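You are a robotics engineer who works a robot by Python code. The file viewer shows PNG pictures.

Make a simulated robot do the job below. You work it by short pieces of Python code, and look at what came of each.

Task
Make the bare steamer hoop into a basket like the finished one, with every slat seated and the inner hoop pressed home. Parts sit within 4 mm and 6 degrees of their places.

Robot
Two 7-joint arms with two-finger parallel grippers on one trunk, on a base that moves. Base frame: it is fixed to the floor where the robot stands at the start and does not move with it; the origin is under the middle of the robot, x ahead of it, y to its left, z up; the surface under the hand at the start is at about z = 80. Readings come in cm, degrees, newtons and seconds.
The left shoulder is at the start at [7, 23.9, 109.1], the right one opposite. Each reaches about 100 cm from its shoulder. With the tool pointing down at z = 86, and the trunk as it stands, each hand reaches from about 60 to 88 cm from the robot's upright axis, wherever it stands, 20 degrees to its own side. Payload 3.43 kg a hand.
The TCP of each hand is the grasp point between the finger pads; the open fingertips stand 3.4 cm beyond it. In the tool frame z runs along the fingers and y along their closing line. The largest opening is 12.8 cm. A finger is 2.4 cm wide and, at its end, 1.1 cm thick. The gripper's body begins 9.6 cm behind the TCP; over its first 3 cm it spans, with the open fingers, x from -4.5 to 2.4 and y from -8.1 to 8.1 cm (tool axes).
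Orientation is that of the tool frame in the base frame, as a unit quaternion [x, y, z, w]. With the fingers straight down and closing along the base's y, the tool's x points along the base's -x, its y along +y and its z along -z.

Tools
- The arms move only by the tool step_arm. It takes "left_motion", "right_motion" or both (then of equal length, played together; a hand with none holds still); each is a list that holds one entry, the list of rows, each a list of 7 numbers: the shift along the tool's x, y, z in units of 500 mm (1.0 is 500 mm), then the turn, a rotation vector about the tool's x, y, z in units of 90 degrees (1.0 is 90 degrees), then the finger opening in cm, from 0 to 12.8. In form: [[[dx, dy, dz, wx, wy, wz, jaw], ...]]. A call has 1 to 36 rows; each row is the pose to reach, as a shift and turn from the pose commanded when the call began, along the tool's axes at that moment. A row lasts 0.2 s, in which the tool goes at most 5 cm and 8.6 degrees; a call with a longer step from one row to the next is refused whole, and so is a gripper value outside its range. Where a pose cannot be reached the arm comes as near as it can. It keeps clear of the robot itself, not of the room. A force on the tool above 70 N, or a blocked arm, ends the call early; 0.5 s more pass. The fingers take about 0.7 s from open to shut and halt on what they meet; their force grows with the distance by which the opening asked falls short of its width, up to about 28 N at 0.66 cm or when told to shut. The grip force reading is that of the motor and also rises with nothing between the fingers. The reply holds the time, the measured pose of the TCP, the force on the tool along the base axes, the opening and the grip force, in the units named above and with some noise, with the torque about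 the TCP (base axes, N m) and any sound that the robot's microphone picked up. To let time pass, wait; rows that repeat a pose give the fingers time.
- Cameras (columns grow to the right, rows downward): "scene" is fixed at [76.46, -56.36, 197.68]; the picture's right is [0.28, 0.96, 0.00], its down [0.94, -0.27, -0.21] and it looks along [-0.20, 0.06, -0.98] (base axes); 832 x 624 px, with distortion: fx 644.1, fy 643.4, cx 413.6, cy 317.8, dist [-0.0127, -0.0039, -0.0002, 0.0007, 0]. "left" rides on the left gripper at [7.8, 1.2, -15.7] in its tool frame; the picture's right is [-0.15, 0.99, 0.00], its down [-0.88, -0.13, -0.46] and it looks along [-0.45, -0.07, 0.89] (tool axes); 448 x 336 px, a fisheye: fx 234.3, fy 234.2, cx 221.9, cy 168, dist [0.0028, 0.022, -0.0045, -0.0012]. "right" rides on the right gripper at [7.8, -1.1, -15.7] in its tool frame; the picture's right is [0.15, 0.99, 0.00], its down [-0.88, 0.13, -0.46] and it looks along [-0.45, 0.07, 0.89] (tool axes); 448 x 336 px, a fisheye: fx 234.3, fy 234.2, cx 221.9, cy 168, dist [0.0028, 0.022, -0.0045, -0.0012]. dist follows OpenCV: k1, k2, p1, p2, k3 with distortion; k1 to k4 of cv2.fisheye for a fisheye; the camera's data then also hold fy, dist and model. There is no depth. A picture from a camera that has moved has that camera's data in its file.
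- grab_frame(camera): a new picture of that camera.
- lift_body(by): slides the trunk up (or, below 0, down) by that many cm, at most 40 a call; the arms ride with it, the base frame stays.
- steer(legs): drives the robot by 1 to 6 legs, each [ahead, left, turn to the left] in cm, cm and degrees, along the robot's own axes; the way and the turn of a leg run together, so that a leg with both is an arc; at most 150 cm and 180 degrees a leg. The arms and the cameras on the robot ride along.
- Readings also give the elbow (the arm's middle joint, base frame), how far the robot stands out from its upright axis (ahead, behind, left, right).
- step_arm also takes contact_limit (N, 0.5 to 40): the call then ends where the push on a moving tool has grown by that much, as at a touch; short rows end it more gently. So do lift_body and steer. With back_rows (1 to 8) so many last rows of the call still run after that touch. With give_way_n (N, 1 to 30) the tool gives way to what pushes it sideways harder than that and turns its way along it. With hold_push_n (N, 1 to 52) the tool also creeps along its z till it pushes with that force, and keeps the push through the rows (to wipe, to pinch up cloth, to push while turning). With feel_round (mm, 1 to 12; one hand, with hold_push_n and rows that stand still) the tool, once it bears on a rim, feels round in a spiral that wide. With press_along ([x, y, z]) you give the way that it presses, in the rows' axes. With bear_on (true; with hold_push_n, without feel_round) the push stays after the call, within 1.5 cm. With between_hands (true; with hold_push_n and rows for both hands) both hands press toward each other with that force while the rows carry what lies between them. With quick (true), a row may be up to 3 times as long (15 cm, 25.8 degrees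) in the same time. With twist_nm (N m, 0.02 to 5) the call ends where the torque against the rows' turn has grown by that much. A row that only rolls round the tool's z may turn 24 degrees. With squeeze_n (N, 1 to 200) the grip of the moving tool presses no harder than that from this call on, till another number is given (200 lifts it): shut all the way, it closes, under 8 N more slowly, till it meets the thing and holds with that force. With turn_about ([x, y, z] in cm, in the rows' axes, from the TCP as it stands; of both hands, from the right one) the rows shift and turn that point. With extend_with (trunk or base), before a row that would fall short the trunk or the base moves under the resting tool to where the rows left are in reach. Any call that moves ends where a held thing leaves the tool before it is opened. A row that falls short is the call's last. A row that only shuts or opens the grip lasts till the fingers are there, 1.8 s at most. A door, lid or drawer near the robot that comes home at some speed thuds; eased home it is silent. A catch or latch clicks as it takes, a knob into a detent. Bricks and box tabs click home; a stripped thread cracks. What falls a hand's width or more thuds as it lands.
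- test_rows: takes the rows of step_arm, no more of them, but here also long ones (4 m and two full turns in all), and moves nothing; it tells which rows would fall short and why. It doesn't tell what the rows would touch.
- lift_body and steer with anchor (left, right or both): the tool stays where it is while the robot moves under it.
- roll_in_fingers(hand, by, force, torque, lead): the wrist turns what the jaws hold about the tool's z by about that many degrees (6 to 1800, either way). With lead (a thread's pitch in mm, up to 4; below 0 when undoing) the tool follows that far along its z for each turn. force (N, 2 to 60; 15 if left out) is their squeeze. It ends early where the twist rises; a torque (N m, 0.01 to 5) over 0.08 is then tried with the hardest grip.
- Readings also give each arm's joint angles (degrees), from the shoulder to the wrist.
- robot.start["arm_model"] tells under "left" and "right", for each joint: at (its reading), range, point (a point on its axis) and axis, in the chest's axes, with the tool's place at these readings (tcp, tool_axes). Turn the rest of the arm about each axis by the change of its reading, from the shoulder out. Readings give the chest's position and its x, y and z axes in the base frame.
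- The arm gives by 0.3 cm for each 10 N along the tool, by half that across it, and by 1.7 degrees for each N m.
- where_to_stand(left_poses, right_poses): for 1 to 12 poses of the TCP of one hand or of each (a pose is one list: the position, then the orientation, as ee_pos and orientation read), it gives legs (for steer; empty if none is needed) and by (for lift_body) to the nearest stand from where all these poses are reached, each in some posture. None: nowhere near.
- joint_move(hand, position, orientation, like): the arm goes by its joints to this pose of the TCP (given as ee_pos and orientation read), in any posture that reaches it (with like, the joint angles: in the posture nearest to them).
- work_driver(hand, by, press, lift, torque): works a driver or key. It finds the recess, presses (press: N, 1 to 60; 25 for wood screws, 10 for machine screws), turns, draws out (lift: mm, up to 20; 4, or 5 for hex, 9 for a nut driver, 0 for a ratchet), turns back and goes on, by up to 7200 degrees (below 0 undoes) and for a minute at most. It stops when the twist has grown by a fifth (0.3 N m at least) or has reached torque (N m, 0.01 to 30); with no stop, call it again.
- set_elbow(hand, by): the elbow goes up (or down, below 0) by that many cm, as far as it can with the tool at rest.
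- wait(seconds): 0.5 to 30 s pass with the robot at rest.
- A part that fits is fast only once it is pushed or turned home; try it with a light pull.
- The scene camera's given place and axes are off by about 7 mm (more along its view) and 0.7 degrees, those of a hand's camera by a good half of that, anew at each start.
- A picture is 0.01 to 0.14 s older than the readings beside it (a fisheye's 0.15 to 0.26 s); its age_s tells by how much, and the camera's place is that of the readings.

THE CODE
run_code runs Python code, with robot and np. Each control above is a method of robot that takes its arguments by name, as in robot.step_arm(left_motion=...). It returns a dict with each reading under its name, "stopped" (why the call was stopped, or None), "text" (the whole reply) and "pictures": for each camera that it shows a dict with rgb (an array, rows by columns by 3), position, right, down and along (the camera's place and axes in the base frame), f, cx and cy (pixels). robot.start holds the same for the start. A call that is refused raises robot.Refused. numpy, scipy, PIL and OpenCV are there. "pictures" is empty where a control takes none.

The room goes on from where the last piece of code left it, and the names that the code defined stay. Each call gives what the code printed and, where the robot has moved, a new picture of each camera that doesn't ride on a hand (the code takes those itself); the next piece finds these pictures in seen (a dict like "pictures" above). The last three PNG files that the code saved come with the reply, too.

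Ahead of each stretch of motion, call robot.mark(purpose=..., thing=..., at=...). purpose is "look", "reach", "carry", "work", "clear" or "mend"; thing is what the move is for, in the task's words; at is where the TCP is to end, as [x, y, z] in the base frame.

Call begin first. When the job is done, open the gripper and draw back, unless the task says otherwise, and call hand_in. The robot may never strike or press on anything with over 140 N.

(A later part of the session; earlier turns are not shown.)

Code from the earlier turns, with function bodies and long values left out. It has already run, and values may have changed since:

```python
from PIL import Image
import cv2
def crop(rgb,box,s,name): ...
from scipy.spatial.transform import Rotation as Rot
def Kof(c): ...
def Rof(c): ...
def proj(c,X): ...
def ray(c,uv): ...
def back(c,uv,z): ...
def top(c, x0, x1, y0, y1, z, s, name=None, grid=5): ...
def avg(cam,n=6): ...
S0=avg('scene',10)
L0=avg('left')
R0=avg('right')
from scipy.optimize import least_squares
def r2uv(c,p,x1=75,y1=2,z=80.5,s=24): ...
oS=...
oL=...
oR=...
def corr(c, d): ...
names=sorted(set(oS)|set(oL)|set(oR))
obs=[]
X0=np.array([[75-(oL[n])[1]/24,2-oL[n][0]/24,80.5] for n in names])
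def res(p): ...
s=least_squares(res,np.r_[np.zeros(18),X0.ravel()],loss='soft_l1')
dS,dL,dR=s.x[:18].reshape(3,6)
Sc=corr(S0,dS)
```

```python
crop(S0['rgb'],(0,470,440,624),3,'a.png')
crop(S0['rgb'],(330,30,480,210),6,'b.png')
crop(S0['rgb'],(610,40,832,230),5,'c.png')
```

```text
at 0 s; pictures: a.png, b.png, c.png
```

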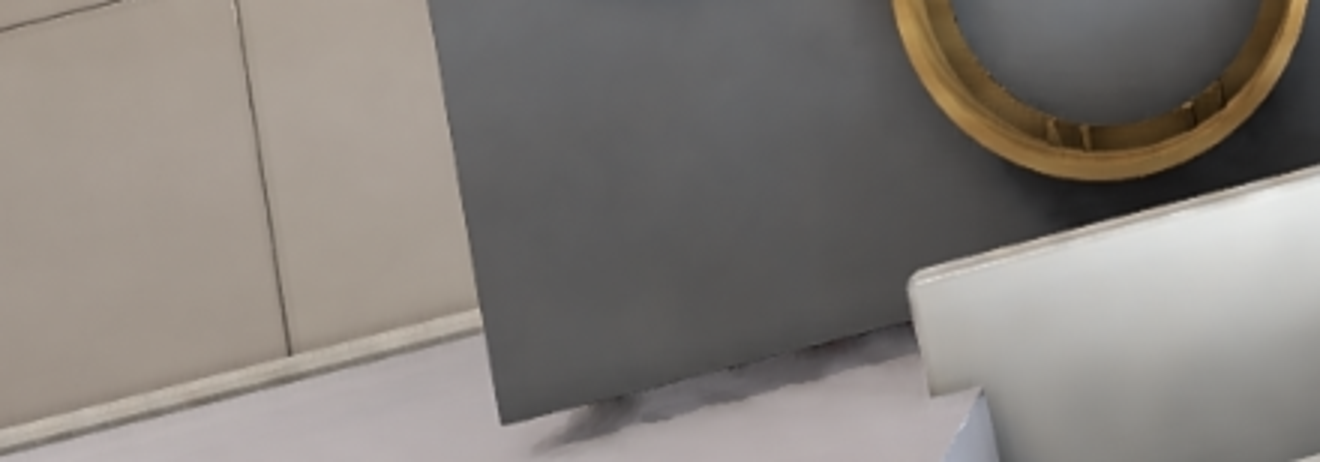

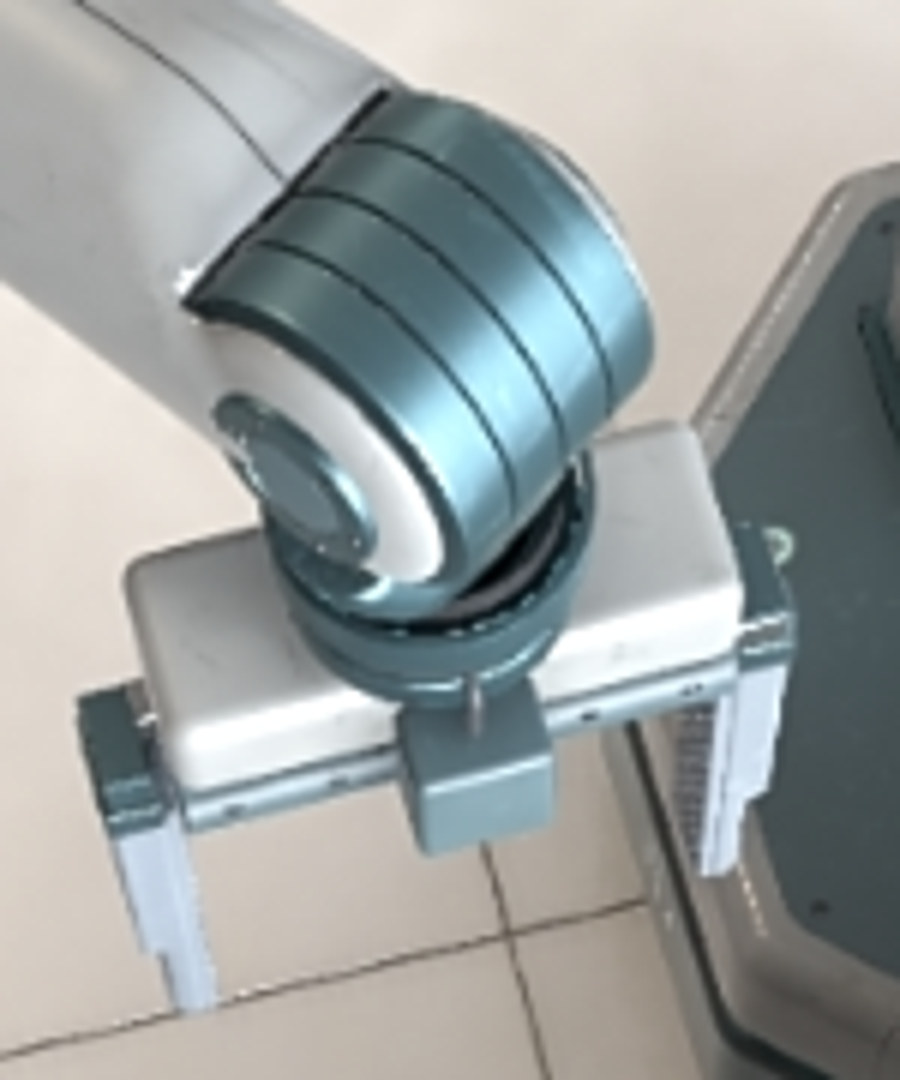

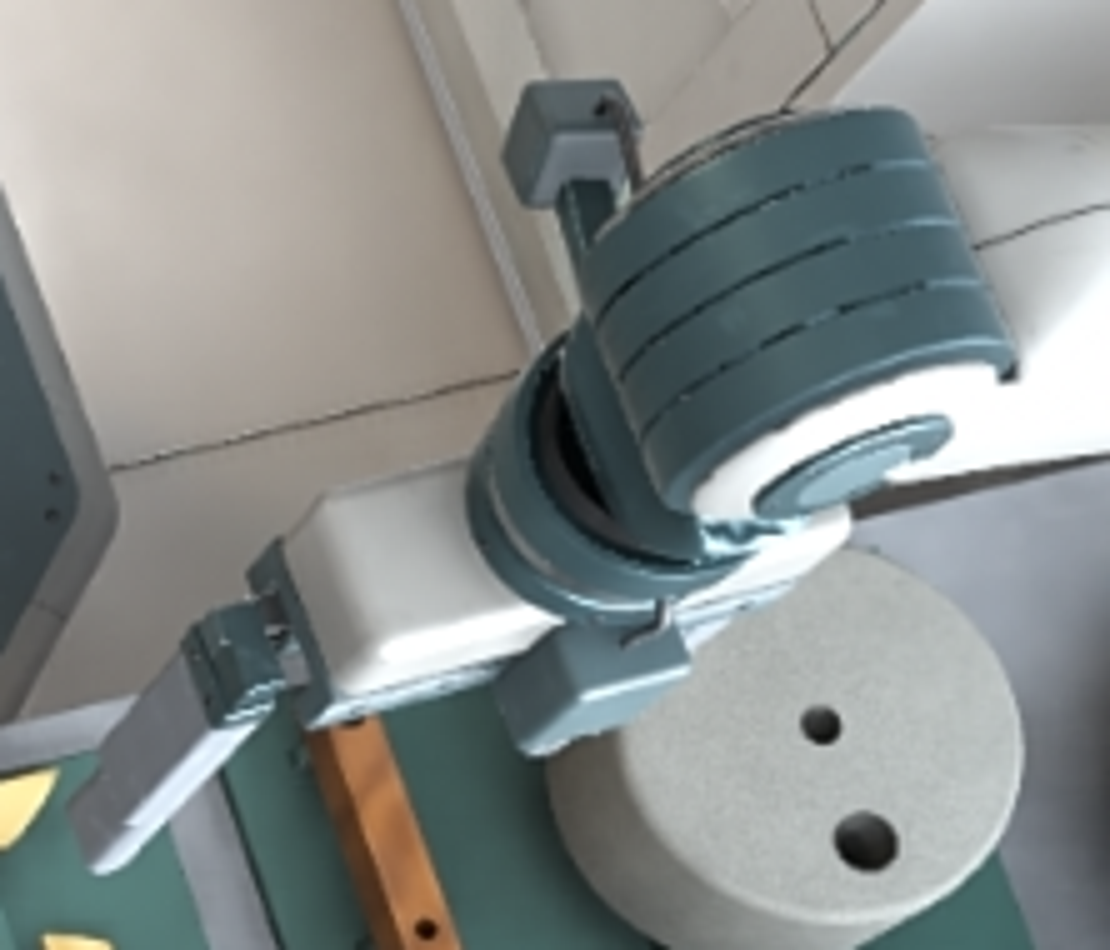

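```python
def a2(p): return np.array([(p[0]+.5)/3-.5,470+(p[1]+.5)/3-.5])
print('floor/skirting',back(Sc,[a2((0,432)),a2((476,309))],0))
print('table far corner',back(Sc,[a2((500,424)),a2((912,321))],80.4))
for z in (88,92,96,100,104): print(z,'sill wall corner',back(Sc,[a2((931,396))],z),'front corner',back(Sc,[a2((912,280)),a2((1319,174))],z).ravel())
# finger profile of right hand, seen by the scene camera, rectified on the plane tool x=-1.2
def plane(c,O,U,V,u0,u1,v0,v1,s,name=None,grid=1):
    us=np.arange(u0,u1,1/s); vs=np.arange(v0,v1,1/s); UU,VV=np.meshgrid(us,vs)
    X=np.asarray(O)+UU[...,None]*np.asarray(U)+VV[...,None]*np.asarray(V)
    uv=proj(c,X).astype(np.float32); im=np.ascontiguousarray(cv2.remap(c['rgb'],uv[...,0],uv[...,1],cv2.INTER_CUBIC))
    if grid:
        for u in np.arange(np.ceil(u0/grid)*grid,u1,grid):
            cv2.putText(im,'%g'%u,(int((u-u0)*s)-6,12),0,0.4,(255,0,0),1)
            for v in np.arange(np.ceil(v0/grid)*grid,v1,grid): cv2.circle(im,(int(round((u-u0)*s)),int(round((v-v0)*s))),1,(255,0,0),-1)
        for v in np.arange(np.ceil(v0/grid)*grid,v1,grid): cv2.putText(im,'%g'%v,(2,int((v-v0)*s)+4),0,0.4,(255,0,0),1)
    if name: Image.fromarray(im).save(name)
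    return im
st=robot.start
p=np.array(st['right_ee_pos']); Rt=Rot.from_quat(st['right_orientation']).as_matrix()
plane(Sc,p-1.2*Rt[:,0],Rt[:,1],Rt[:,2],-10,10,-16,6,45,'a.png')
p=np.array(st['left_ee_pos']); Rt=Rot.from_quat(st['left_orientation']).as_matrix()
plane(corr(L0,dL),p+1.2*Rt[:,0],Rt[:,1],Rt[:,2],-10,10,-14,6,45,'b.png')
p=np.array(st['right_ee_pos']); Rt=Rot.from_quat(st['right_orientation']).as_matrix()
plane(corr(R0,dR),p+1.2*Rt[:,0],Rt[:,1],Rt[:,2],-10,10,-14,6,45,'c.png')
R_DOWN=Rot.from_quat([0,1,0,0])
def ori(yaw): return Rot.from_euler('z',yaw,degrees=True)*R_DOWN
def pose(p,yaw): return list(map(float,p))+list(map(float,ori(yaw).as_quat()))
ps=[pose([58.7,-48.7,84.6],-4),pose([76,-61.2,86],-4),pose([76,-69.2,86],-4),pose([47.5,-35,84.6],-92),pose([84,-65.8,86.5],-94),pose([58,-7.8,84.4],-2),pose([43,-15,85.2],-92),pose([43.2,-38,84.4],-92)]
print(robot.where_to_stand(right_poses=ps)['text'])
```

```text
floor/skirting [[  89.89 -185.68    0.  ]
 [  91.15 -138.69    0.  ]]
table far corner [[  91.67 -105.27   80.4 ]
 [  92.61  -81.26   80.4 ]]
88 sill wall corner [[ 95.52 -79.62  88.  ]] front corner [ 89.53 -79.15  88.    90.23 -56.53  88.  ]
92 sill wall corner [[ 94.82 -78.78  92.  ]] front corner [ 89.05 -78.33  92.    89.73 -56.54  92.  ]
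96 sill wall corner [[ 94.13 -77.94  96.  ]] front corner [ 88.58 -77.51  96.    89.23 -56.55  96.  ]
100 sill wall corner [[ 93.43 -77.11 100.  ]] front corner [ 88.1  -76.69 100.    88.73 -56.55 100.  ]
104 sill wall corner [[ 92.74 -76.27 104.  ]] front corner [ 87.62 -75.88 104.    88.23 -56.56 104.  ]
legs: [[7.5, -30.0, 0.0], [0.0, 0.0, 15.0]]
by: 20.0
at 0 s; pictures: scene, a.png, b.png, c.png
```

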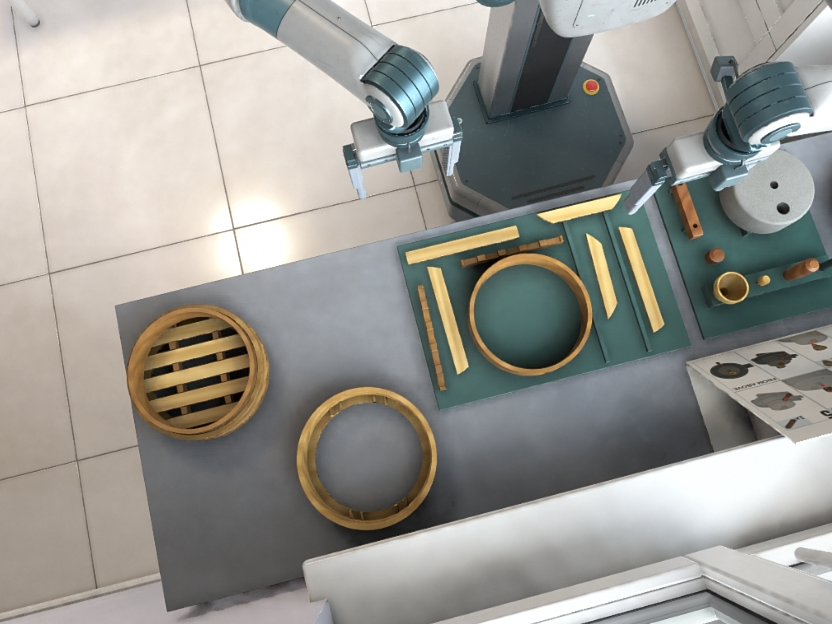

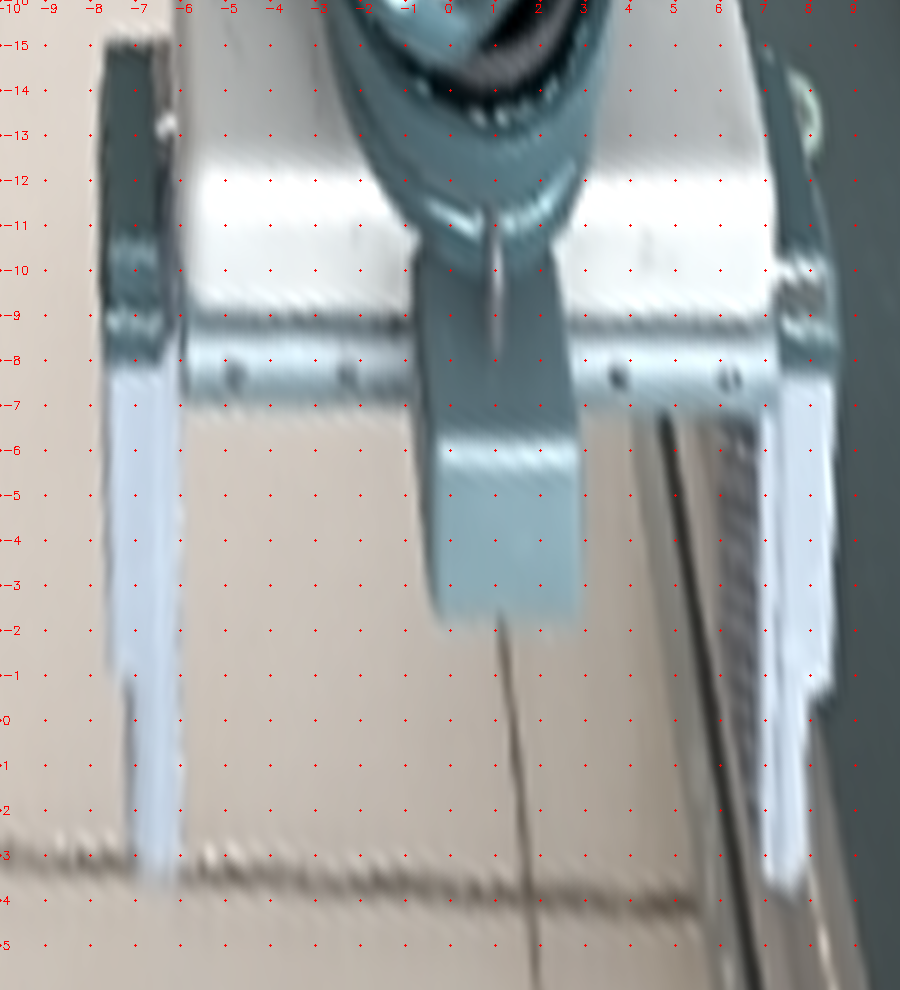

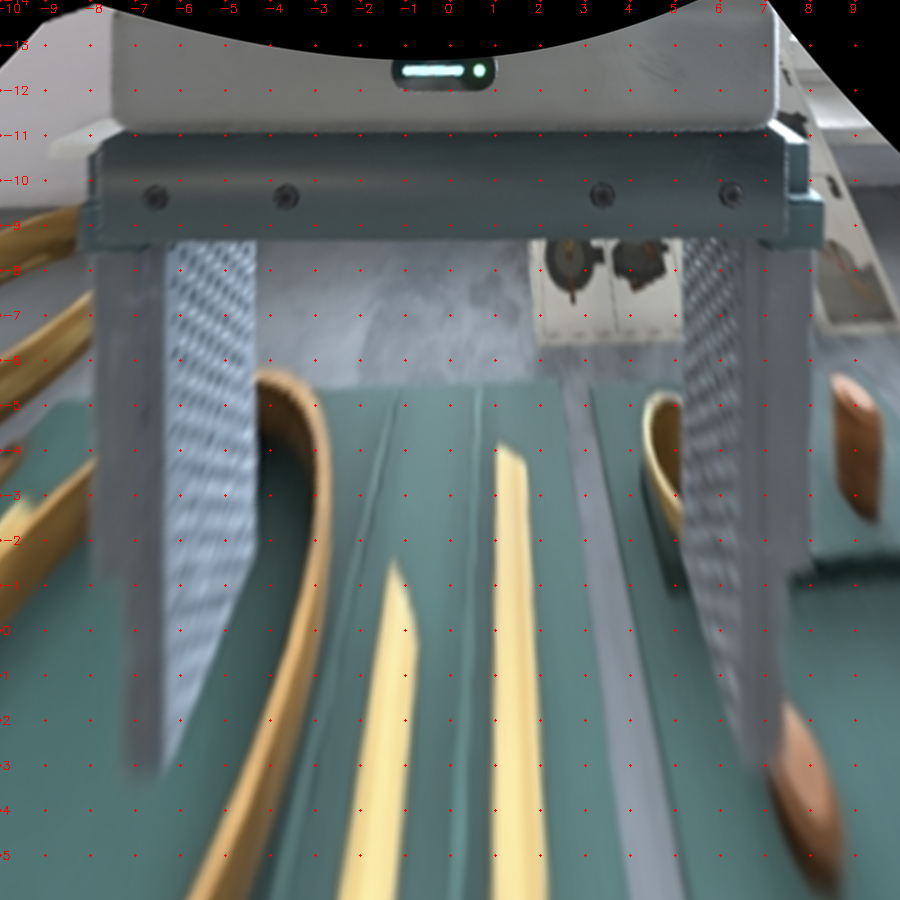

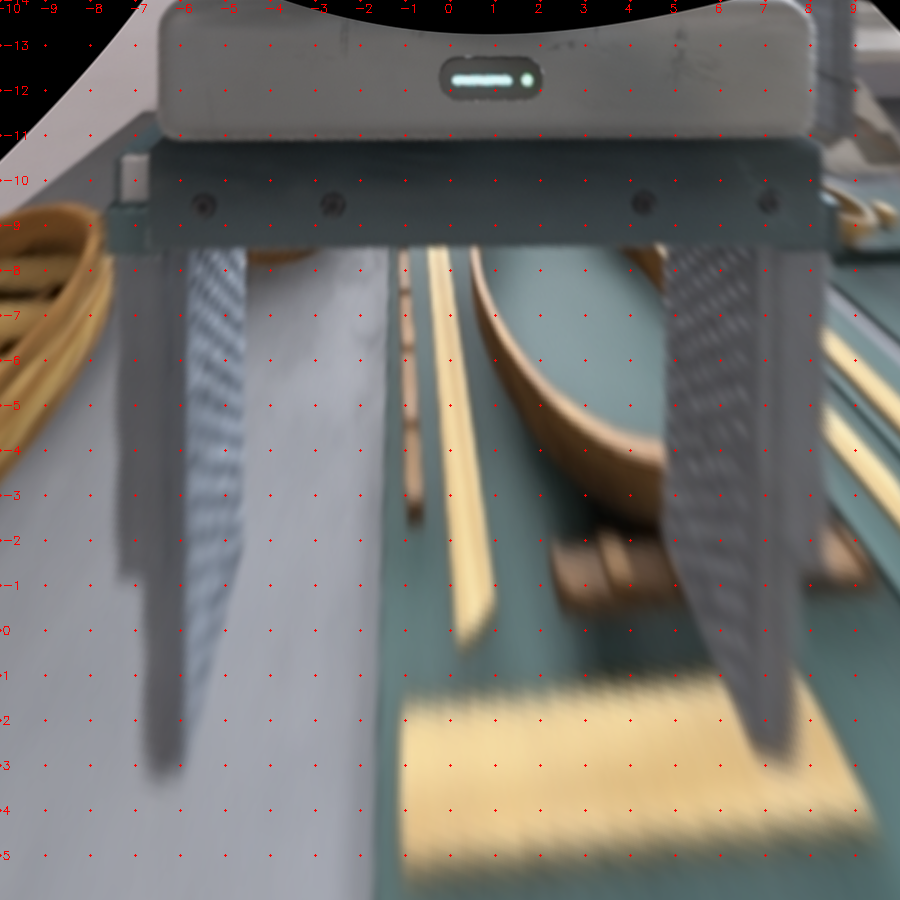

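```python
AM=robot.start['arm_model']
def fk(hand,q,allp=False):
    m=AM[hand]; R=np.eye(3); t=np.zeros(3); pts=[]; axs=[]
    for i in range(7):
        a=np.array(m['axis'][i]); a/=np.linalg.norm(a); p=np.array(m['point'][i])
        pts.append(R@p+t); axs.append(R@a)
        Ri=cv2.Rodrigues(a*np.radians(q[i]-m['at'][i]))[0]
        t=R@(p-Ri@p)+t; R=R@Ri
    T=np.array(m['tool_axes']).T
    if allp: return R@np.array(m['tcp'])+t,R@T,np.array(pts),np.array(axs)
    return R@np.array(m['tcp'])+t,R@T
def ik(hand,p,Rm,q0,n=60):
    rg=np.array(AM[hand]['range']); q=np.array(q0,float); mid=rg.mean(1); hw=(rg[:,1]-rg[:,0])/2
    for k in range(n):
        x,R,pts,axs=fk(hand,q,True)
        e=np.r_[p-x,20*cv2.Rodrigues(Rm@R.T)[0].ravel()]
        J=np.r_[np.cross(axs,x-pts).T,20*axs.T]
        Ji=J.T@np.linalg.inv(J@J.T+0.5*np.eye(6))
        u=(q-mid)/hw
        dq=Ji@e+((np.eye(7)-Ji@J)@(-0.3*u**7) if k<n-8 else 0)
        dq=np.degrees(dq); dq*=min(1,15/max(1e-6,abs(dq).max()))
        q=np.clip(q+dq,rg[:,0],rg[:,1])
    return q,np.linalg.norm(e),np.minimum(q-rg[:,0],rg[:,1]-q).min()
def ikw(hand,p,Rm,base,q0,n=60):
    Rb=Rot.from_euler('z',base[2],degrees=True).as_matrix()@np.array(st['chest axes']).T
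    c=np.array([base[0]+.45,base[1],109.04+base[3]])
    return ik(hand,Rb.T@(np.array(p)-c),Rb.T@Rm,q0,n)
tg=[([58.7,-48.7,84.6],-4),([76,-61.2,86],-4),([76,-69.2,86],-4),([47.5,-35,84.6],88),([84,-65.8,86.5],86),([84,-65.8,94],86),([58,-7.8,84.4],-2),([43,-15,85.2],88),([43,-15,94],88),([43.2,-38,84.4],88),([43.2,-38,94],88),([76,-76,97],0)]
for base in [(4,-30,0,10),(4,-30,0,20),(5,-38,0,15),(5,-38,0,25),(4,-45,0,20),(4,-45,0,30)]:
    print(base); q=st['right_joint angles']
    for p,y in tg:
        q,e,mg=ikw('right',p,ori(y).as_matrix(),base,q)
        print('  ',p,y,q.round(0),round(e,2),round(mg))
```

```text
(4, -30, 0, 10)
   [58.7, -48.7, 84.6] -4 [ -66.  147.   42.  112.  -85.   49. -102.] 5.14 0
   [76, -61.2, 86] -4 [ -66.  147.   37.   74.  -57.   54. -148.] 9.89 0
   [76, -69.2, 86] -4 [ -66.  147.   32.   69.  -52.   54. -160.] 8.2 0
   [47.5, -35, 84.6] 88 [ -66.  147.   54.  128.  -99.   55. -158.] 15.3 0
   [84, -65.8, 86.5] 86 [ -66.  142.   80.   53.  -67.   83. -172.] 44.5 0
   [84, -65.8, 94] 86 [ -66.  145.   82.   49.  -70.   89. -172.] 39.74 0
   [58, -7.8, 84.4] -2 [-66. 147.  64. 105. -88.  56. -68.] 43.17 0
   [43, -15, 85.2] 88 [ -66.  147.   65.  127.  -99.   59. -135.] 34.11 0
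   [43, -15, 94] 88 [ -66.  147.   73.  125.  -87.   64. -143.] 29.58 0
   [43.2, -38, 84.4] 88 [ -66.  147.   52.  136. -106.   56. -151.] 12.98 0
   [43.2, -38, 94] 88 [ -66.  147.   64.  137.  -89.   65. -159.] 6.63 0
   [76, -76, 97] 0 [ -66.  141.   41.   64.  -58.   70. -169.] 1.23 0
(4, -30, 0, 20)
   [58.7, -48.7, 84.6] -4 [-66. 147.  35. 108. -94.  38. -96.] 14.8 0
   [76, -61.2, 86] -4 [ -66.  147.   31.   72.  -54.   43. -150.] 19.45 0
   [76, -69.2, 86] -4 [ -66.  147.   27.   67.  -47.   44. -162.] 18.48 0
   [47.5, -35, 84.6] 88 [ -66.  147.   45.  126. -114.   49. -149.] 23.63 0
   [84, -65.8, 86.5] 86 [ -66.  139.   78.   58.  -64.   76. -172.] 52.33 0
   [84, -65.8, 94] 86 [ -66.  141.   79.   55.  -66.   81. -172.] 46.34 0
   [58, -7.8, 84.4] -2 [ -66.  147.   58.  107. -100.   50.  -59.] 49.01 0
   [43, -15, 85.2] 88 [ -66.  147.   57.  129. -115.   57. -125.] 41.03 0
   [43, -15, 94] 88 [ -66.  147.   64.  128. -101.   59. -134.] 34.85 0
   [43.2, -38, 84.4] 88 [ -66.  147.   42.  133. -123.   51. -141.] 21.92 0
   [43.2, -38, 94] 88 [ -66.  147.   51.  136. -106.   56. -151.] 13.3 0
   [76, -76, 97] 0 [ -66.  144.   31.   63.  -50.   57. -172.] 8.59 0
(5, -38, 0, 15)
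   [58.7, -48.7, 84.6] -4 [-66. 147.  45. 112. -92.  47. -89.] 15.83 0
   [76, -61.2, 86] -4 [ -66.  147.   39.   79.  -62.   49. -137.] 16.82 0
   [76, -69.2, 86] -4 [ -66.  147.   33.   75.  -57.   48. -148.] 13.35 0
   [47.5, -35, 84.6] 88 [ -66.  147.   55.  127. -106.   54. -145.] 26.39 0
   [84, -65.8, 86.5] 86 [ -66.  144.   74.   64.  -68.   72. -172.] 43.28 0
   [84, -65.8, 94] 86 [ -66.  146.   77.   62.  -70.   78. -172.] 38.09 0
   [58, -7.8, 84.4] -2 [-66. 147.  63. 106. -95.  54. -56.] 53.47 0
   [43, -15, 85.2] 88 [ -66.  147.   64.  127. -107.   58. -122.] 45.11 0
   [43, -15, 94] 88 [ -66.  147.   71.  125.  -94.   61. -132.] 40.04 0
   [43.2, -38, 84.4] 88 [ -66.  147.   53.  134. -113.   56. -138.] 24.37 0
   [43.2, -38, 94] 88 [ -66.  147.   63.  135.  -97.   61. -147.] 17.41 0
   [76, -76, 97] 0 [ -66.  145.   38.   73.  -58.   61. -159.] 2.49 0
(5, -38, 0, 25)
   [58.7, -48.7, 84.6] -4 [ -66.  147.   38.  109. -104.   38.  -80.] 25.25 0
   [76, -61.2, 86] -4 [ -66.  147.   33.   78.  -63.   38. -136.] 26.29 0
   [76, -69.2, 86] -4 [ -66.  147.   29.   74.  -56.   38. -148.] 23.82 0
   [47.5, -35, 84.6] 88 [ -66.  147.   47.  126. -122.   51. -135.] 34.91 0
   [84, -65.8, 86.5] 86 [ -66.  142.   72.   67.  -65.   64. -172.] 51.68 0
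   [84, -65.8, 94] 86 [ -66.  144.   73.   65.  -67.   70. -172.] 45.23 0
   [58, -7.8, 84.4] -2 [ -66.  147.   58.  108. -108.   50.  -46.] 59.64 0
   [43, -15, 85.2] 88 [ -66.  147.   57.  129. -123.   59. -111.] 52.46 0
   [43, -15, 94] 88 [ -66.  147.   63.  127. -109.   58. -121.] 45.91 0
   [43.2, -38, 84.4] 88 [ -66.  147.   45.  133. -129.   54. -127.] 33.46 0
   [43.2, -38, 94] 88 [ -66.  147.   52.  134. -114.   56. -137.] 24.7 0
   [76, -76, 97] 0 [ -66.  147.   30.   72.  -52.   49. -161.] 11.02 0
(4, -45, 0, 20)
   [58.7, -48.7, 84.6] -4 [-66. 147.  46. 109. -97.  45. -80.] 26.2 0
   [76, -61.2, 86] -4 [ -66.  147.   40.   78.  -66.   45. -129.] 25.94 0
   [76, -69.2, 86] -4 [ -66.  147.   35.   76.  -60.   44. -140.] 21.86 0
   [47.5, -35, 84.6] 88 [ -66.  147.   54.  124. -112.   53. -138.] 36.56 0
   [84, -65.8, 86.5] 86 [ -66.  147.   72.   66.  -68.   66. -172.] 46.79 0
   [84, -65.8, 94] 86 [ -66.  147.   75.   63.  -68.   73. -172.] 41.9 0
   [58, -7.8, 84.4] -2 [ -66.  147.   62.  105. -101.   52.  -48.] 63.34 0
   [43, -15, 85.2] 88 [ -66.  147.   63.  125. -114.   58. -115.] 55.09 0
   [43, -15, 94] 88 [ -66.  147.   69.  122. -100.   59. -124.] 49.64 0
   [43.2, -38, 84.4] 88 [ -66.  147.   53.  131. -118.   55. -130.] 34.51 0
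   [43.2, -38, 94] 88 [ -66.  147.   61.  130. -102.   58. -139.] 27.18 0
   [76, -76, 97] 0 [ -66.  147.   38.   74.  -58.   56. -152.] 9.16 0
(4, -45, 0, 30)
   [58.7, -48.7, 84.6] -4 [ -66.  147.   40.  107. -110.   38.  -70.] 35.46 0
   [76, -61.2, 86] -4 [ -66.  147.   35.   78.  -68.   35. -126.] 35.15 0
   [76, -69.2, 86] -4 [ -66.  147.   31.   75.  -61.   34. -138.] 31.97 0
   [47.5, -35, 84.6] 88 [ -66.  147.   48.  123. -127.   51. -127.] 45.18 0
   [84, -65.8, 86.5] 86 [ -66.  147.   69.   69.  -67.   57. -172.] 54.56 0
   [84, -65.8, 94] 86 [ -66.  147.   71.   67.  -67.   64. -172.] 48.61 0
   [58, -7.8, 84.4] -2 [ -66.  147.   57.  107. -114.   50.  -36.] 69.75 0
   [43, -15, 85.2] 88 [ -66.  147.   57.  128. -128.   61. -103.] 62.75 0
   [43, -15, 94] 88 [ -66.  147.   62.  125. -115.   58. -113.] 55.92 0
   [43.2, -38, 84.4] 88 [ -66.  147.   46.  130. -133.   56. -119.] 43.67 0
   [43.2, -38, 94] 88 [ -66.  147.   53.  131. -119.   55. -129.] 34.85 0
   [76, -76, 97] 0 [ -66.  147.   32.   73.  -55.   45. -153.] 18.52 0
at 0 s; pictures: none, as the robot has not moved
```

```python
def wrap(a): return (np.asarray(a)+180)%360-180
def rv(a,deg): return cv2.Rodrigues(np.asarray(a,float)/np.linalg.norm(a)*np.radians(deg))[0]
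# zero-pose model
Z={}
for h in ('left','right'):
    x,R,pts,axs=fk(h,np.zeros(7),True); Z[h]=(x,R,pts,axs); print(h,x,'\n',R,'\n',pts,'\n',axs)
```

```text
left [   6.98   23.97 -100.1 ] 
 [[-1.  0.  0.]
 [ 0.  1. -0.]
 [-0. -0. -1.]] 
 [[  6.66  16.57   0.02]
 [  6.66  24.18   0.  ]
 [  6.7   24.16 -12.85]
 [ 10.06  24.09 -42.83]
 [  6.83  24.07 -53.61]
 [  6.9   24.01 -76.5 ]
 [  6.92  24.01 -82.  ]] 
 [[ 0. -1.  0.]
 [ 1. -0.  0.]
 [-0.  0.  1.]
 [ 0. -1.  0.]
 [-0.  0.  1.]
 [-0. -1.  0.]
 [-0.  0.  1.]]
right [  6.98 -23.91 -99.99] 
 [[-1. -0.  0.]
 [-0.  1. -0.]
 [-0. -0. -1.]] 
 [[  6.66 -16.09   0.09]
 [  6.66 -23.7    0.11]
 [  6.7  -23.73 -12.74]
 [ 10.06 -23.79 -42.72]
 [  6.83 -23.81 -53.51]
 [  6.91 -23.86 -76.39]
 [  6.92 -23.87 -81.89]] 
 [[ 0. -1.  0.]
 [-1. -0. -0.]
 [ 0. -0. -1.]
 [ 0. -1.  0.]
 [ 0. -0. -1.]
 [ 0. -1.  0.]
 [ 0. -0. -1.]]
at 0 s; pictures: none, as the robot has not moved
```

```python
T0=np.diag([-1.,1,-1])
def aik(hand,p,Rm,sw=np.arange(-180,180,3.)):
    sg=-1 if hand=='right' else 1
    S=np.array([6.66,23.9*sg+.24,0.05]); W=p-23.6*Rm[:,2]; d=W-S; L=np.linalg.norm(d)
    u=np.array([3.3,0,-42.83]); f=np.array([-3.25,0,-33.67]); a,b=np.linalg.norm(u),np.linalg.norm(f)
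    if L>=a+b: return None
    q4=np.degrees(np.arccos((L*L-a*a-b*b)/(2*a*b))+np.arctan2(3.3,42.83)+np.arctan2(3.25,33.67))
    R4=rv([0,-1,0],q4); w0=u+R4@f; n0=w0/np.linalg.norm(w0); e0=u-n0*(u@n0); e0/=np.linalg.norm(e0)
    B0=np.c_[n0,e0,np.cross(n0,e0)]
    n=d/L; dn=np.array([0,0,-1.]); dn-=n*(dn@n); dn/=np.linalg.norm(dn); out=np.cross(n,dn)*sg
    s=np.radians(sw); e=np.cos(s)[:,None]*dn+np.sin(s)[:,None]*out
    B=np.stack([np.tile(n,(len(s),1)),e,np.cross(n,e)],-1); R3=B@B0.T
    e1=Rot.from_matrix(R3).as_euler('YXZ',degrees=True)
    Rw=np.transpose(R3@R4,(0,2,1))@Rm@T0
    e2=Rot.from_matrix(Rw).as_euler('ZYZ',degrees=True)
    sols={}
    for bi in (0,1):
        A=e1 if bi==0 else np.c_[e1[:,0]+180,180-e1[:,1],e1[:,2]+180]
        for bj in (0,1):
            Bq=e2 if bj==1 else np.c_[e2[:,0]+180,-e2[:,1],e2[:,2]+180]
            q=wrap(np.c_[-A[:,0],sg*A[:,1],sg*A[:,2],np.full(len(s),q4),sg*Bq[:,0],-Bq[:,1],sg*Bq[:,2]])
            rg=np.array(AM[hand]['range']); mg=np.minimum(q-rg[:,0],rg[:,1]-q).min(1)
            sols[bi,bj]=(q,mg,S+R3@u)
    return sols
SW=np.arange(-180,180,3.)
def aikw(hand,p,Rm,base):
    Rb=Rot.from_euler('z',base[2],degrees=True).as_matrix()
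    c=np.array([base[0]+.45,base[1],109.04+base[3]])
    return aik(hand,Rb.T@(np.array(p)-c),Rb.T@Rm)
def show(hand,p,y,base):
    s=aikw(hand,p,ori(y).as_matrix(),base); o='%s %s: '%(p,y)
    if s is None: return o+'FAR'
    for k,(q,mg,el) in s.items():
        if k[1]==0 and mg.max()>0:
            i=mg.argmax(); o+=' b%d sw[%d,%d] m%d %s'%(k[0],(SW[mg>0]%360).min(),(SW[mg>0]%360).max(),mg[i],q[i].round(0))
    return o
print(show('right',st['right_ee_pos'],0,(-.14,-.24,0,0)))
print(show('left',st['left_ee_pos'],0,(-.14,-.24,0,0)))
tg=[([58.7,-48.7,84.6],-4),([76,-69.2,86],-4),([47.5,-35,84.6],-92),([84,-65.8,86.5],-94),([84,-65.8,94],-94),([58,-7.8,84.4],-2),([43,-15,85.2],-92),([43,-15,94],-92),([43.2,-38,84.4],-92),([43.2,-38,94],-92),([76,-76,97],0)]
for base in [(4,-30,0,-5),(4,-30,0,0),(4,-30,0,10),(5,-38,0,0),(5,-38,0,15),(5,-38,30,0),(5,-38,30,15)]:
    print(base)
    for p,y in tg: print('  ',show('right',p,y,base))
```

```text
[36.9, -47.67, 106.77] 0:  b0 sw[72,288] m14 [155.  -9. 122. 122.  32.  56. 107.] b1 sw[72,135] m22 [  11.  115.    6.  122.  -60.   92. -149.]
[51.39, -9.66, 109.6] 0:  b0 sw[78,180] m26 [123.   3. -96.  86. -57.  89. -99.]
(4, -30, 0, -5)
   [58.7, -48.7, 84.6] -4:  b0 sw[66,141] m30 [ 103.   41. -101.  114.  -82.   84. -105.] b1 sw[111,123] m3 [ -61.  144.   57.  114.  -74.   68. -109.]
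   [76, -69.2, 86] -4:  b0 sw[57,303] m21 [  98.   43.  -96.   69.  -85.   92. -151.] b1 sw[120,132] m2 [ -63.  144.   43.   69.  -58.   72. -157.]
   [47.5, -35, 84.6] -92:  b0 sw[66,162] m17 [ 89.  24. -81. 126. -86.  97.  14.]
   [84, -65.8, 86.5] -94:  b0 sw[27,333] m29 [ 103.   25. -117.   40.  -66.   85.  -75.]
   [84, -65.8, 94] -94:  b0 sw[39,321] m23 [ 108.   22. -121.   34.  -61.   91.  -79.]
   [58, -7.8, 84.4] -2:  b0 sw[57,150] m10 [ 95. -13. -90.  73. -85.  91. -93.]
   [43, -15, 85.2] -92:  b0 sw[66,168] m18 [ 98.  -4. -90. 109. -82.  87.  25.]
   [43, -15, 94] -92:  b0 sw[72,180] m19 [113.  -3. -90. 106. -68.  82.  20.]
   [43.2, -38, 84.4] -92:  b0 sw[66,159] m8 [ 81.  26. -72. 136. -86. 106.  21.]
   [43.2, -38, 94] -92:  b0 sw[69,165] m12 [ 96.  27. -71. 132. -71. 102.  20.]
   [76, -76, 97] 0:  b0 sw[66,294] m21 [119.  -2. 125.  57.  47.  82. 138.] b1 sw[105,120] m2 [ -63.  139.   61.   57.  -68.   92. -169.]
(4, -30, 0, 0)
   [58.7, -48.7, 84.6] -4:  b0 sw[63,138] m30 [  95.   41.  -98.  114.  -89.   84. -104.] b1 sw[120,123] m1 [ -64.  145.   53.  114.  -78.   62. -107.]
   [76, -69.2, 86] -4:  b0 sw[51,309] m21 [  91.   44.  -90.   70.  -90.   90. -150.] b1 sw[132,135] m0 [ -65.  146.   38.   70.  -55.   65. -158.]
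   [47.5, -35, 84.6] -92:  b0 sw[66,159] m17 [ 84.  25. -85. 127. -93.  95.  14.]
   [84, -65.8, 86.5] -94:  b0 sw[15,345] m32 [  98.   26. -113.   42.  -70.   83.  -74.]
   [84, -65.8, 94] -94:  b0 sw[33,327] m27 [ 105.   25. -117.   39.  -65.   88.  -76.]
   [58, -7.8, 84.4] -2:  b0 sw[51,144] m10 [ 89. -13. -91.  73. -91.  89. -92.]
   [43, -15, 85.2] -92:  b0 sw[63,159] m18 [ 90.  -4. -90. 109. -90.  90.  26.]
   [43, -15, 94] -92:  b0 sw[69,171] m19 [105.  -4. -90. 108. -76.  84.  23.]
   [43.2, -38, 84.4] -92:  b0 sw[66,156] m7 [ 75.  27. -76. 136. -94. 105.  19.]
   [43.2, -38, 94] -92:  b0 sw[69,162] m9 [ 88.  26. -71. 134. -78. 104.  21.]
   [76, -76, 97] 0:  b0 sw[60,300] m20 [116.  -2. 126.  60.  49.  77. 136.] b1 sw[111,126] m3 [ -63.  139.   51.   60.  -62.   84. -169.]
(4, -30, 0, 10)
   [58.7, -48.7, 84.6] -4:  b0 sw[54,138] m32 [  81.   41.  -96.  111. -100.   82. -104.]
   [76, -69.2, 86] -4:  b0 sw[30,330] m21 [  84.   43.  -95.   68.  -90.   80. -151.]
   [47.5, -35, 84.6] -92:  b0 sw[60,150] m19 [  72.   25.  -89.  124. -107.   94.   11.]
   [84, -65.8, 86.5] -94:  b0 sw[18,342] m36 [  87.   26. -105.   39.  -79.   78.  -74.]
   [84, -65.8, 94] -94:  b0 sw[15,345] m33 [  96.   26. -113.   42.  -71.   81.  -73.]
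   [58, -7.8, 84.4] -2:  b0 sw[30,135] m10 [  77.  -13.  -90.   70. -103.   88.  -95.]
   [43, -15, 85.2] -92:  b0 sw[54,147] m19 [  73.   -4.  -91.  107. -106.   95.   22.]
   [43, -15, 94] -92:  b0 sw[63,159] m18 [ 87.  -4. -89. 109. -93.  92.  26.]
   [43.2, -38, 84.4] -92:  b0 sw[60,147] m10 [  62.   28.  -80.  133. -111.  104.   12.]
   [43.2, -38, 94] -92:  b0 sw[66,156] m7 [ 75.  27. -76. 136. -95. 104.  19.]
   [76, -76, 97] 0:  b0 sw[48,312] m19 [108.  -3. 126.  64.  56.  70. 132.] b1 sw[132,132] m0 [ -65.  142.   36.   64.  -53.   68. -171.]
(5, -38, 0, 0)
   [58.7, -48.7, 84.6] -4:  b0 sw[63,147] m31 [  97.   31. -100.  113.  -87.   81.  -95.]
   [76, -69.2, 86] -4:  b0 sw[54,306] m31 [  99.   39. -106.   77.  -81.   82. -140.]
   [47.5, -35, 84.6] -92:  b0 sw[63,171] m23 [ 89.  13. -91. 121. -91.  90.  20.]
   [84, -65.8, 86.5] -94:  b0 sw[33,327] m33 [  99.   24. -113.   51.  -71.   81.  -62.]
   [84, -65.8, 94] -94:  b0 sw[48,312] m29 [ 106.   23. -117.   49.  -66.   85.  -64.]
   [58, -7.8, 84.4] -2: 
   [43, -15, 85.2] -92:  b0 sw[60,138] m8 [ 90. -15. -90.  97. -90.  90.  24.]
   [43, -15, 94] -92:  b0 sw[66,153] m8 [105. -15. -90.  96. -76.  85.  22.]
   [43.2, -38, 84.4] -92:  b0 sw[66,174] m13 [ 82.  15. -84. 130. -94.  98.  26.]
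   [43.2, -38, 94] -92:  b0 sw[69,183] m15 [ 93.  15. -77. 129. -79.  99.  27.]
   [76, -76, 97] 0:  b0 sw[63,297] m19 [ 104.   43.  -97.   70.  -81.   96. -153.] b1 sw[111,129] m4 [ -61.  142.   53.   70.  -63.   81. -157.]
(5, -38, 0, 15)
   [58.7, -48.7, 84.6] -4:  b0 sw[48,141] m36 [  80.   30. -102.  108. -104.   77.  -96.]
   [76, -69.2, 86] -4:  b0 sw[24,336] m31 [  84.   37. -103.   72.  -89.   73. -141.]
   [47.5, -35, 84.6] -92:  b0 sw[51,153] m28 [  74.   13. -100.  115. -109.   85.   16.]
   [84, -65.8, 86.5] -94:  b0 sw[18,342] m41 [  84.   22. -106.   45.  -81.   74.  -64.]
   [84, -65.8, 94] -94:  b0 sw[15,345] m37 [  92.   24. -109.   50.  -76.   77.  -62.]
   [58, -7.8, 84.4] -2: 
   [43, -15, 85.2] -92:  b0 sw[42,120] m9 [  64.  -14.  -90.   92. -115.   97.   17.]
   [43, -15, 94] -92:  b0 sw[54,129] m8 [  79.  -15.  -91.   96. -101.   94.   23.]
   [43.2, -38, 84.4] -92:  b0 sw[54,153] m19 [  66.   17.  -94.  124. -115.   94.   19.]
   [43.2, -38, 94] -92:  b0 sw[63,165] m14 [  74.   16.  -86.  129. -102.   99.   24.]
   [76, -76, 97] 0:  b0 sw[48,312] m20 [  89.   44.  -93.   73.  -90.   86. -151.]
(5, -38, 30, 0)
   [58.7, -48.7, 84.6] -4:  b0 sw[66,231] m8 [ 52.  69. -46. 135. -94. 105. -85.] b1 sw[102,153] m8 [-56. 111.  48. 135. -89.  75. -85.]
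   [76, -69.2, 86] -4:  b0 sw[63,297] m30 [116.   8. 116. 100.  66.  58. 119.] b1 sw[93,165] m37 [ -18.  101.    8.  100.  -81.   78. -135.]
   [47.5, -35, 84.6] -92:  b0 sw[66,138] m1 [ 62.  41. -58. 143. -93. 114.  38.] b1 sw[114,126] m1 [-62. 141.  54. 143. -90.  63.  39.]
   [84, -65.8, 86.5] -94:  b0 sw[57,303] m30 [ 110.    8.  114.   83.   65.   67. -138.] b1 sw[102,174] m25 [-40. 120.  12.  83. -60.  63. -56.]
   [84, -65.8, 94] -94:  b0 sw[63,297] m31 [ 118.    8.  115.   82.   55.   69. -133.] b1 sw[90,168] m29 [-35. 117.  20.  82. -65.  77. -54.]
   [58, -7.8, 84.4] -2:  b0 sw[57,153] m37 [  99.   14. -105.   90.  -81.   78.  -74.]
   [43, -15, 85.2] -92:  b0 sw[66,168] m24 [ 90.  16. -90. 120. -90.  90.  46.]
   [43, -15, 94] -92:  b0 sw[69,174] m25 [102.  16. -89. 118. -78.  88.  44.]
   [43.2, -38, 84.4] -92: 
   [43.2, -38, 94] -92: 
   [76, -76, 97] 0:  b0 sw[69,291] m36 [128.  14. 110.  92.  50.  64. 120.] b1 sw[78,171] m22 [   9.  103.   -7.   92.  -77.   92. -149.]
(5, -38, 30, 15)
   [58.7, -48.7, 84.6] -4:  b0 sw[57,237] m14 [  23.   62.  -37.  129. -117.   98.  -94.] b1 sw[132,159] m6 [ -59.  139.    9.  129. -114.   30.  -61.]
   [76, -69.2, 86] -4:  b0 sw[45,315] m38 [  74.   84.  -95.   96.  -94.   69. -134.] b1 sw[114,189] m19 [ -47.  116.   -0.   96.  -70.   40. -139.]
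   [47.5, -35, 84.6] -92:  b0 sw[57,135] m7 [  41.   42.  -63.  137. -121.  107.   23.]
   [84, -65.8, 86.5] -94:  b0 sw[33,327] m44 [  82.   73. -102.   79.  -89.   70.  -50.] b1 sw[132,186] m5 [-60. 130.   1.  79. -40.  38. -68.]
   [84, -65.8, 94] -94:  b0 sw[48,312] m36 [  98.   75. -111.   82.  -86.   77.  -49.] b1 sw[114,180] m17 [-49. 129.  -1.  82. -44.  46. -65.]
   [58, -7.8, 84.4] -2:  b0 sw[36,147] m36 [  79.   14.  -99.   85. -100.   78.  -75.]
   [43, -15, 85.2] -92:  b0 sw[51,153] m29 [  75.   16.  -98.  115. -108.   85.   43.]
   [43, -15, 94] -92:  b0 sw[60,162] m25 [ 84.  16. -95. 119. -98.  87.  45.]
   [43.2, -38, 84.4] -92: 
   [43.2, -38, 94] -92: 
   [76, -76, 97] 0:  b0 sw[57,303] m37 [105.  14. 110.  95.  76.  66. 106.] b1 sw[90,189] m24 [  56.   92.  -63.   95.  -89.   83. -147.]
at 0 s; pictures: none, as the robot has not moved
```

```python
tg=[([58.7,-48.7,84.6],-4),([76,-69.2,86],-4),([47.5,-35,84.6],88),([84,-65.8,86.5],86),([84,-65.8,94],86),([58,-7.8,84.4],-2),([58,-7.8,94],-2),([56,-14.5,84.4],-2),([56,-14.5,94],-2),([43,-15,85.2],88),([43,-15,94],88),([43.2,-38,84.4],88),([43.2,-38,94],88),([76,-55,97],0)]
for base in [(5,-68,0,0),(5,-68,0,12),(5,-74,0,0),(5,-74,0,12),(6,-72,5,5),(4,-68,-5,5)]:
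    print(base)
    for p,y in tg: print('  ',show('left',p,y,base))
```

```text
65.8, 94] 86:  b0 sw[18,342] m20 [ 87.  -2. -91.  33. -91.  87. -59.]
   [58, -7.8, 84.4] -2:  b0 sw[78,318] m27 [ 96.   5. 119.  88.  82.  61.  89.] b1 sw[123,180] m8 [-56. 137.  -9.  88. -30.  30. 163.]
   [58, -7.8, 94] -2:  b0 sw[66,303] m27 [109.   5. 120.  91.  69.  60.  92.] b1 sw[105,174] m7 [-43. 139. -13.  91. -30.  38. 163.]
   [56, -14.5, 84.4] -2:  b0 sw[51,312] m21 [101.  -2. 124. 101.  84.  55.  84.] b1 sw[120,174] m12 [ -54.  125.    9.  101.  -72.   40. -160.]
   [56, -14.5, 94] -2:  b0 sw[60,300] m21 [115.  -1. 126. 104.  69.  52.  90.] b1 sw[105,165] m14 [ -51.  109.   35.  104.  -82.   70. -157.]
   [43, -15, 85.2] 88:  b0 sw[57,303] m22 [103.   2. 124. 121.  97.  54. 147.] b1 sw[105,180] m22 [  54.   91.  -76.  121. -101.   71.  -60.]
   [43, -15, 94] 88:  b0 sw[63,297] m19 [110.  -2. 114. 124.  86.  60. 152.] b1 sw[87,171] m19 [  99.   94. -104.  124.  -94.   86.  -62.]
   [43.2, -38, 84.4] 88:  b0 sw[60,126] m5 [  26.   54.  -38.  139. -116.  109.  -28.] b1 sw[132,150] m5 [ -60.  142.   17.  139. -119.   38.    7.]
   [43.2, -38, 94] 88:  b0 sw[66,120] m1 [ 44.  57. -40. 143. -98. 113. -19.] b1 sw[111,147] m1 [-62. 120.  48. 143. -96.  69. -13.]
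   [76, -55, 97] 0:  b0 sw[51,147] m37 [ 100.   21. -109.   75.  -77.   78. -129.]
(5, -74, 0, 0)
   [58.7, -48.7, 84.6] -4:  b0 sw[63,132] m27 [  92.   50.  -95.  116.  -90.   87. -118.] b1 sw[114,135] m7 [ -59.  140.   45.  116.  -77.   59. -121.]
   [76, -69.2, 86] -4:  b0 sw[51,150] m35 [ 100.   12. -107.   70.  -76.   79. -129.]
   [47.5, -35, 84.6] 88:  b0 sw[66,237] m12 [ 54.  72. -49. 131. -94. 101. -37.] b1 sw[99,153] m12 [-53. 109.  44. 131. -88.  75. -37.]
   [84, -65.8, 86.5] 86:  b0 sw[15,345] m29 [  95.    6. -102.   43.  -79.   86.  -58.]
   [84, -65.8, 94] 86:  b0 sw[36,324] m27 [ 103.    4. -112.   40.  -65.   87.  -61.]
   [58, -7.8, 84.4] -2:  b0 sw[189,306] m33 [106.  10. 113.  82.  69.  68.  93.] b1 sw[138,180] m12 [-41. 133. -12.  82. -33.  47. 159.]
   [58, -7.8, 94] -2:  b0 sw[183,297] m33 [118.  11. 114.  81.  55.  69.  99.] b1 sw[129,171] m11 [-31. 134. -12.  81. -35.  59. 160.]
   [56, -14.5, 84.4] -2:  b0 sw[60,300] m26 [114.   5. 120.  96.  66.  58.  91.] b1 sw[99,171] m6 [-37. 140. -17.  96. -30.  38. 164.]
   [56, -14.5, 94] -2:  b0 sw[66,294] m26 [125.   4. 119.  95.  53.  61.  98.] b1 sw[90,162] m5 [ -57.  102.   63.   95.  -83.   95. -166.]
   [43, -15, 85.2] 88:  b0 sw[63,297] m20 [ 90.  -0.  90. 116.  90.  90. 152.] b1 sw[72,174] m27 [ 74.  97. -76. 116. -89.  87. -73.]
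   [43, -15, 94] 88:  b0 sw[69,291] m19 [ 97.  -0.  82. 115.  80.  94. 152.] b1 sw[69,162] m29 [ 25. 107. -26. 115. -76.  83. -76.]
   [43.2, -38, 84.4] 88:  b0 sw[66,231] m3 [132. -14. 142. 140.  86.  36. 163.] b1 sw[102,153] m3 [-59. 107.  52. 140. -91.  78. -27.]
   [43.2, -38, 94] 88:  b0 sw[66,210] m5 [ 71.  71. -50. 138. -77. 109. -25.] b1 sw[90,147] m5 [-58. 106.  71. 138. -76.  92. -29.]
   [76, -55, 97] 0:  b0 sw[66,144] m31 [ 114.   25. -116.   74.  -65.   82. -137.]
(5, -74, 0, 12)
   [58.7, -48.7, 84.6] -4:  b0 sw[54,135] m31 [  74.   49.  -89.  113. -104.   84. -119.]
   [76, -69.2, 86] -4:  b0 sw[24,147] m35 [  84.   12.  -99.   67.  -91.   79. -129.]
   [47.5, -35, 84.6] 88:  b0 sw[57,243] m16 [  28.   66.  -38.  128. -111.   96.  -42.] b1 sw[120,159] m12 [ -53.  133.    9.  128. -102.   35.  -24.]
   [84, -65.8, 86.5] 86:  b0 sw[18,342] m27 [ 81.   5. -89.  38. -96.  83. -60.]
   [84, -65.8, 94] 86:  b0 sw[15,345] m29 [ 89.   6. -96.  43. -86.  85. -58.]
   [58, -7.8, 84.4] -2:  b0 sw[36,324] m33 [ 92.  11. 114.  79.  83.  67.  90.] b1 sw[144,189] m8 [-58. 128.  -2.  79. -39.  39. 162.]
   [58, -7.8, 94] -2:  b0 sw[192,309] m33 [103.  10. 112.  82.  73.  68.  92.] b1 sw[138,183] m13 [-44. 134. -12.  82. -31.  44. 157.]
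   [56, -14.5, 84.4] -2:  b0 sw[72,315] m26 [ 96.   4. 119.  93.  84.  61.  84.] b1 sw[120,180] m8 [-54. 139. -12.  93. -27.  26. 161.]
   [56, -14.5, 94] -2:  b0 sw[60,303] m27 [110.   4. 119.  96.  70.  59.  89.] b1 sw[102,174] m7 [-40. 139. -16.  96. -32.  36. 165.]
   [43, -15, 85.2] 88:  b0 sw[54,306] m30 [ -35.   78.   24.  113. -104.   84.  -74.] b1 sw[99,186] m30 [  80.   94. -101.  113.  -98.   71.  -71.]
   [43, -15, 94] 88:  b0 sw[63,297] m21 [-44.  80.  45. 116. -96.  94. -73.] b1 sw[78,177] m27 [  95.   97. -100.  116.  -93.   86.  -73.]
   [43.2, -38, 84.4] 88:  b0 sw[60,237] m8 [  16.   60.  -25.  136. -115.  106.  -39.] b1 sw[123,159] m8 [ -57.  126.   17.  136. -112.   45.  -13.]
   [43.2, -38, 94] 88:  b0 sw[66,231] m4 [128. -13. 143. 140.  93.  36. 158.] b1 sw[105,153] m4 [-61. 108.  48. 140. -95.  75. -27.]
   [76, -55, 97] 0:  b0 sw[54,144] m36 [ 101.   27. -110.   77.  -77.   77. -133.]
(6, -72, 5, 5)
   [58.7, -48.7, 84.6] -4:  b0 sw[60,138] m30 [  90.   41.  -99.  113.  -94.   82. -116.]
   [76, -69.2, 86] -4:  b0 sw[36,150] m27 [  87.    4.  -92.   63.  -92.   87. -130.]
   [47.5, -35, 84.6] 88:  b0 sw[63,225] m13 [  55.   63.  -58.  130. -101.  100.  -35.] b1 sw[114,150] m13 [-51. 130.  26. 130. -91.  50. -30.]
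   [84, -65.8, 86.5] 86:  b0 sw[18,342] m17 [ 87.  -5. -91.  32. -91.  87. -62.]
   [84, -65.8, 94] 86:  b0 sw[18,150] m17 [ 93.  -5. -89.  32. -89.  93. -62.]
   [58, -7.8, 84.4] -2:  b0 sw[201,309] m27 [104.   4. 120.  83.  71.  62.  94.] b1 sw[147,174] m8 [-51. 138.  -4.  83. -33.  41. 161.]
   [58, -7.8, 94] -2:  b0 sw[195,300] m27 [115.   4. 119.  84.  59.  65.  99.] b1 sw[141,165] m8 [-40. 138.  -5.  84. -35.  52. 163.]
   [56, -14.5, 84.4] -2:  b0 sw[54,306] m21 [109.  -2. 126.  97.  71.  55.  90.] b1 sw[111,165] m7 [ -56.  117.   32.   97.  -77.   62. -164.]
   [56, -14.5, 94] -2:  b0 sw[63,297] m21 [121.  -2. 126.  97.  58.  57.  98.] b1 sw[99,159] m8 [ -58.  110.   53.   97.  -80.   82. -163.]
   [43, -15, 85.2] 88:  b0 sw[60,300] m26 [  6.  86. -11. 118. -96.  88. -69.] b1 sw[99,171] m26 [-30.  93.  19. 118. -93.  79. -68.]
   [43, -15, 94] 88:  b0 sw[66,294] m17 [ 28.  88. -21. 118. -88.  97. -68.] b1 sw[87,162] m25 [ -4.  95.   5. 118. -85.  89. -69.]
   [43.2, -38, 84.4] 88:  b0 sw[66,120] m5 [  42.   58.  -43.  139. -103.  109.  -28.] b1 sw[114,147] m5 [-58. 125.  37. 139. -98.  59. -19.]
   [43.2, -38, 94] 88:  b0 sw[66,117] m4 [ 66.  62. -53. 139. -86. 108. -22.] b1 sw[99,144] m4 [-59. 117.  60. 139. -83.  79. -25.]
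   [76, -55, 97] 0:  b0 sw[60,147] m34 [ 107.   18. -110.   72.  -70.   81. -135.]
(4, -68, -5, 5)
   [58.7, -48.7, 84.6] -4:  b0 sw[60,135] m26 [  83.   49.  -90.  117.  -97.   87. -110.] b1 sw[123,132] m2 [ -62.  144.   39.  117.  -82.   51. -111.]
   [76, -69.2, 86] -4:  b0 sw[39,147] m35 [  93.   12. -103.   67.  -83.   80. -125.]
   [47.5, -35, 84.6] 88:  b0 sw[63,234] m8 [  34.   66.  -34.  135. -102.  106.  -30.] b1 sw[108,156] m8 [-55. 114.  35. 135. -96.  65. -23.]
   [84, -65.8, 86.5] 86:  b0 sw[18,342] m29 [ 89.   6. -97.  41. -86.  85. -54.]
   [84, -65.8, 94] 86:  b0 sw[15,345] m28 [  98.    6. -107.   41.  -72.   86.  -55.]
   [58, -7.8, 84.4] -2:  b0 sw[72,306] m31 [102.   9. 113.  92.  78.  65.  88.] b1 sw[105,183] m11 [-42. 136. -20.  92. -27.  34. 160.]
   [58, -7.8, 94] -2:  b0 sw[63,297] m31 [117.   9. 115.  92.  61.  62.  94.] b1 sw[90,174] m9 [-30. 138. -22.  92. -30.  45. 162.]
   [56, -14.5, 84.4] -2:  b0 sw[57,303] m26 [109.   3. 121. 104.  77.  56.  85.] b1 sw[102,174] m15 [ -46.  101.   29.  104.  -87.   71. -157.]
   [56, -14.5, 94] -2:  b0 sw[66,294] m26 [123.   3. 121. 105.  60.  55.  94.] b1 sw[90,165] m15 [ -48.   97.   49.  105.  -85.   89. -157.]
   [43, -15, 85.2] 88:  b0 sw[63,297] m19 [124.  14. 127. 124.  79.  36. 152.] b1 sw[63,180] m19 [ 121.  103. -125.  124.  -98.   91.  -64.]
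   [43, -15, 94] 88:  b0 sw[66,294] m19 [109.  -1. 100. 125.  79.  71. 153.] b1 sw[66,165] m19 [ 87. 101. -81. 125. -86.  94. -63.]
   [43.2, -38, 84.4] 88:  b0 sw[66,228] m0 [123. -17. 145. 144. 105.  40. 155.] b1 sw[111,153] m0 [ -63.  113.   43.  144. -101.   69.  -12.]
   [43.2, -38, 94] 88: 
   [76, -55, 97] 0:  b0 sw[60,144] m33 [ 108.   27. -113.   78.  -71.   80. -129.]
at 0 s; pictures: none, as the robot has not moved
```

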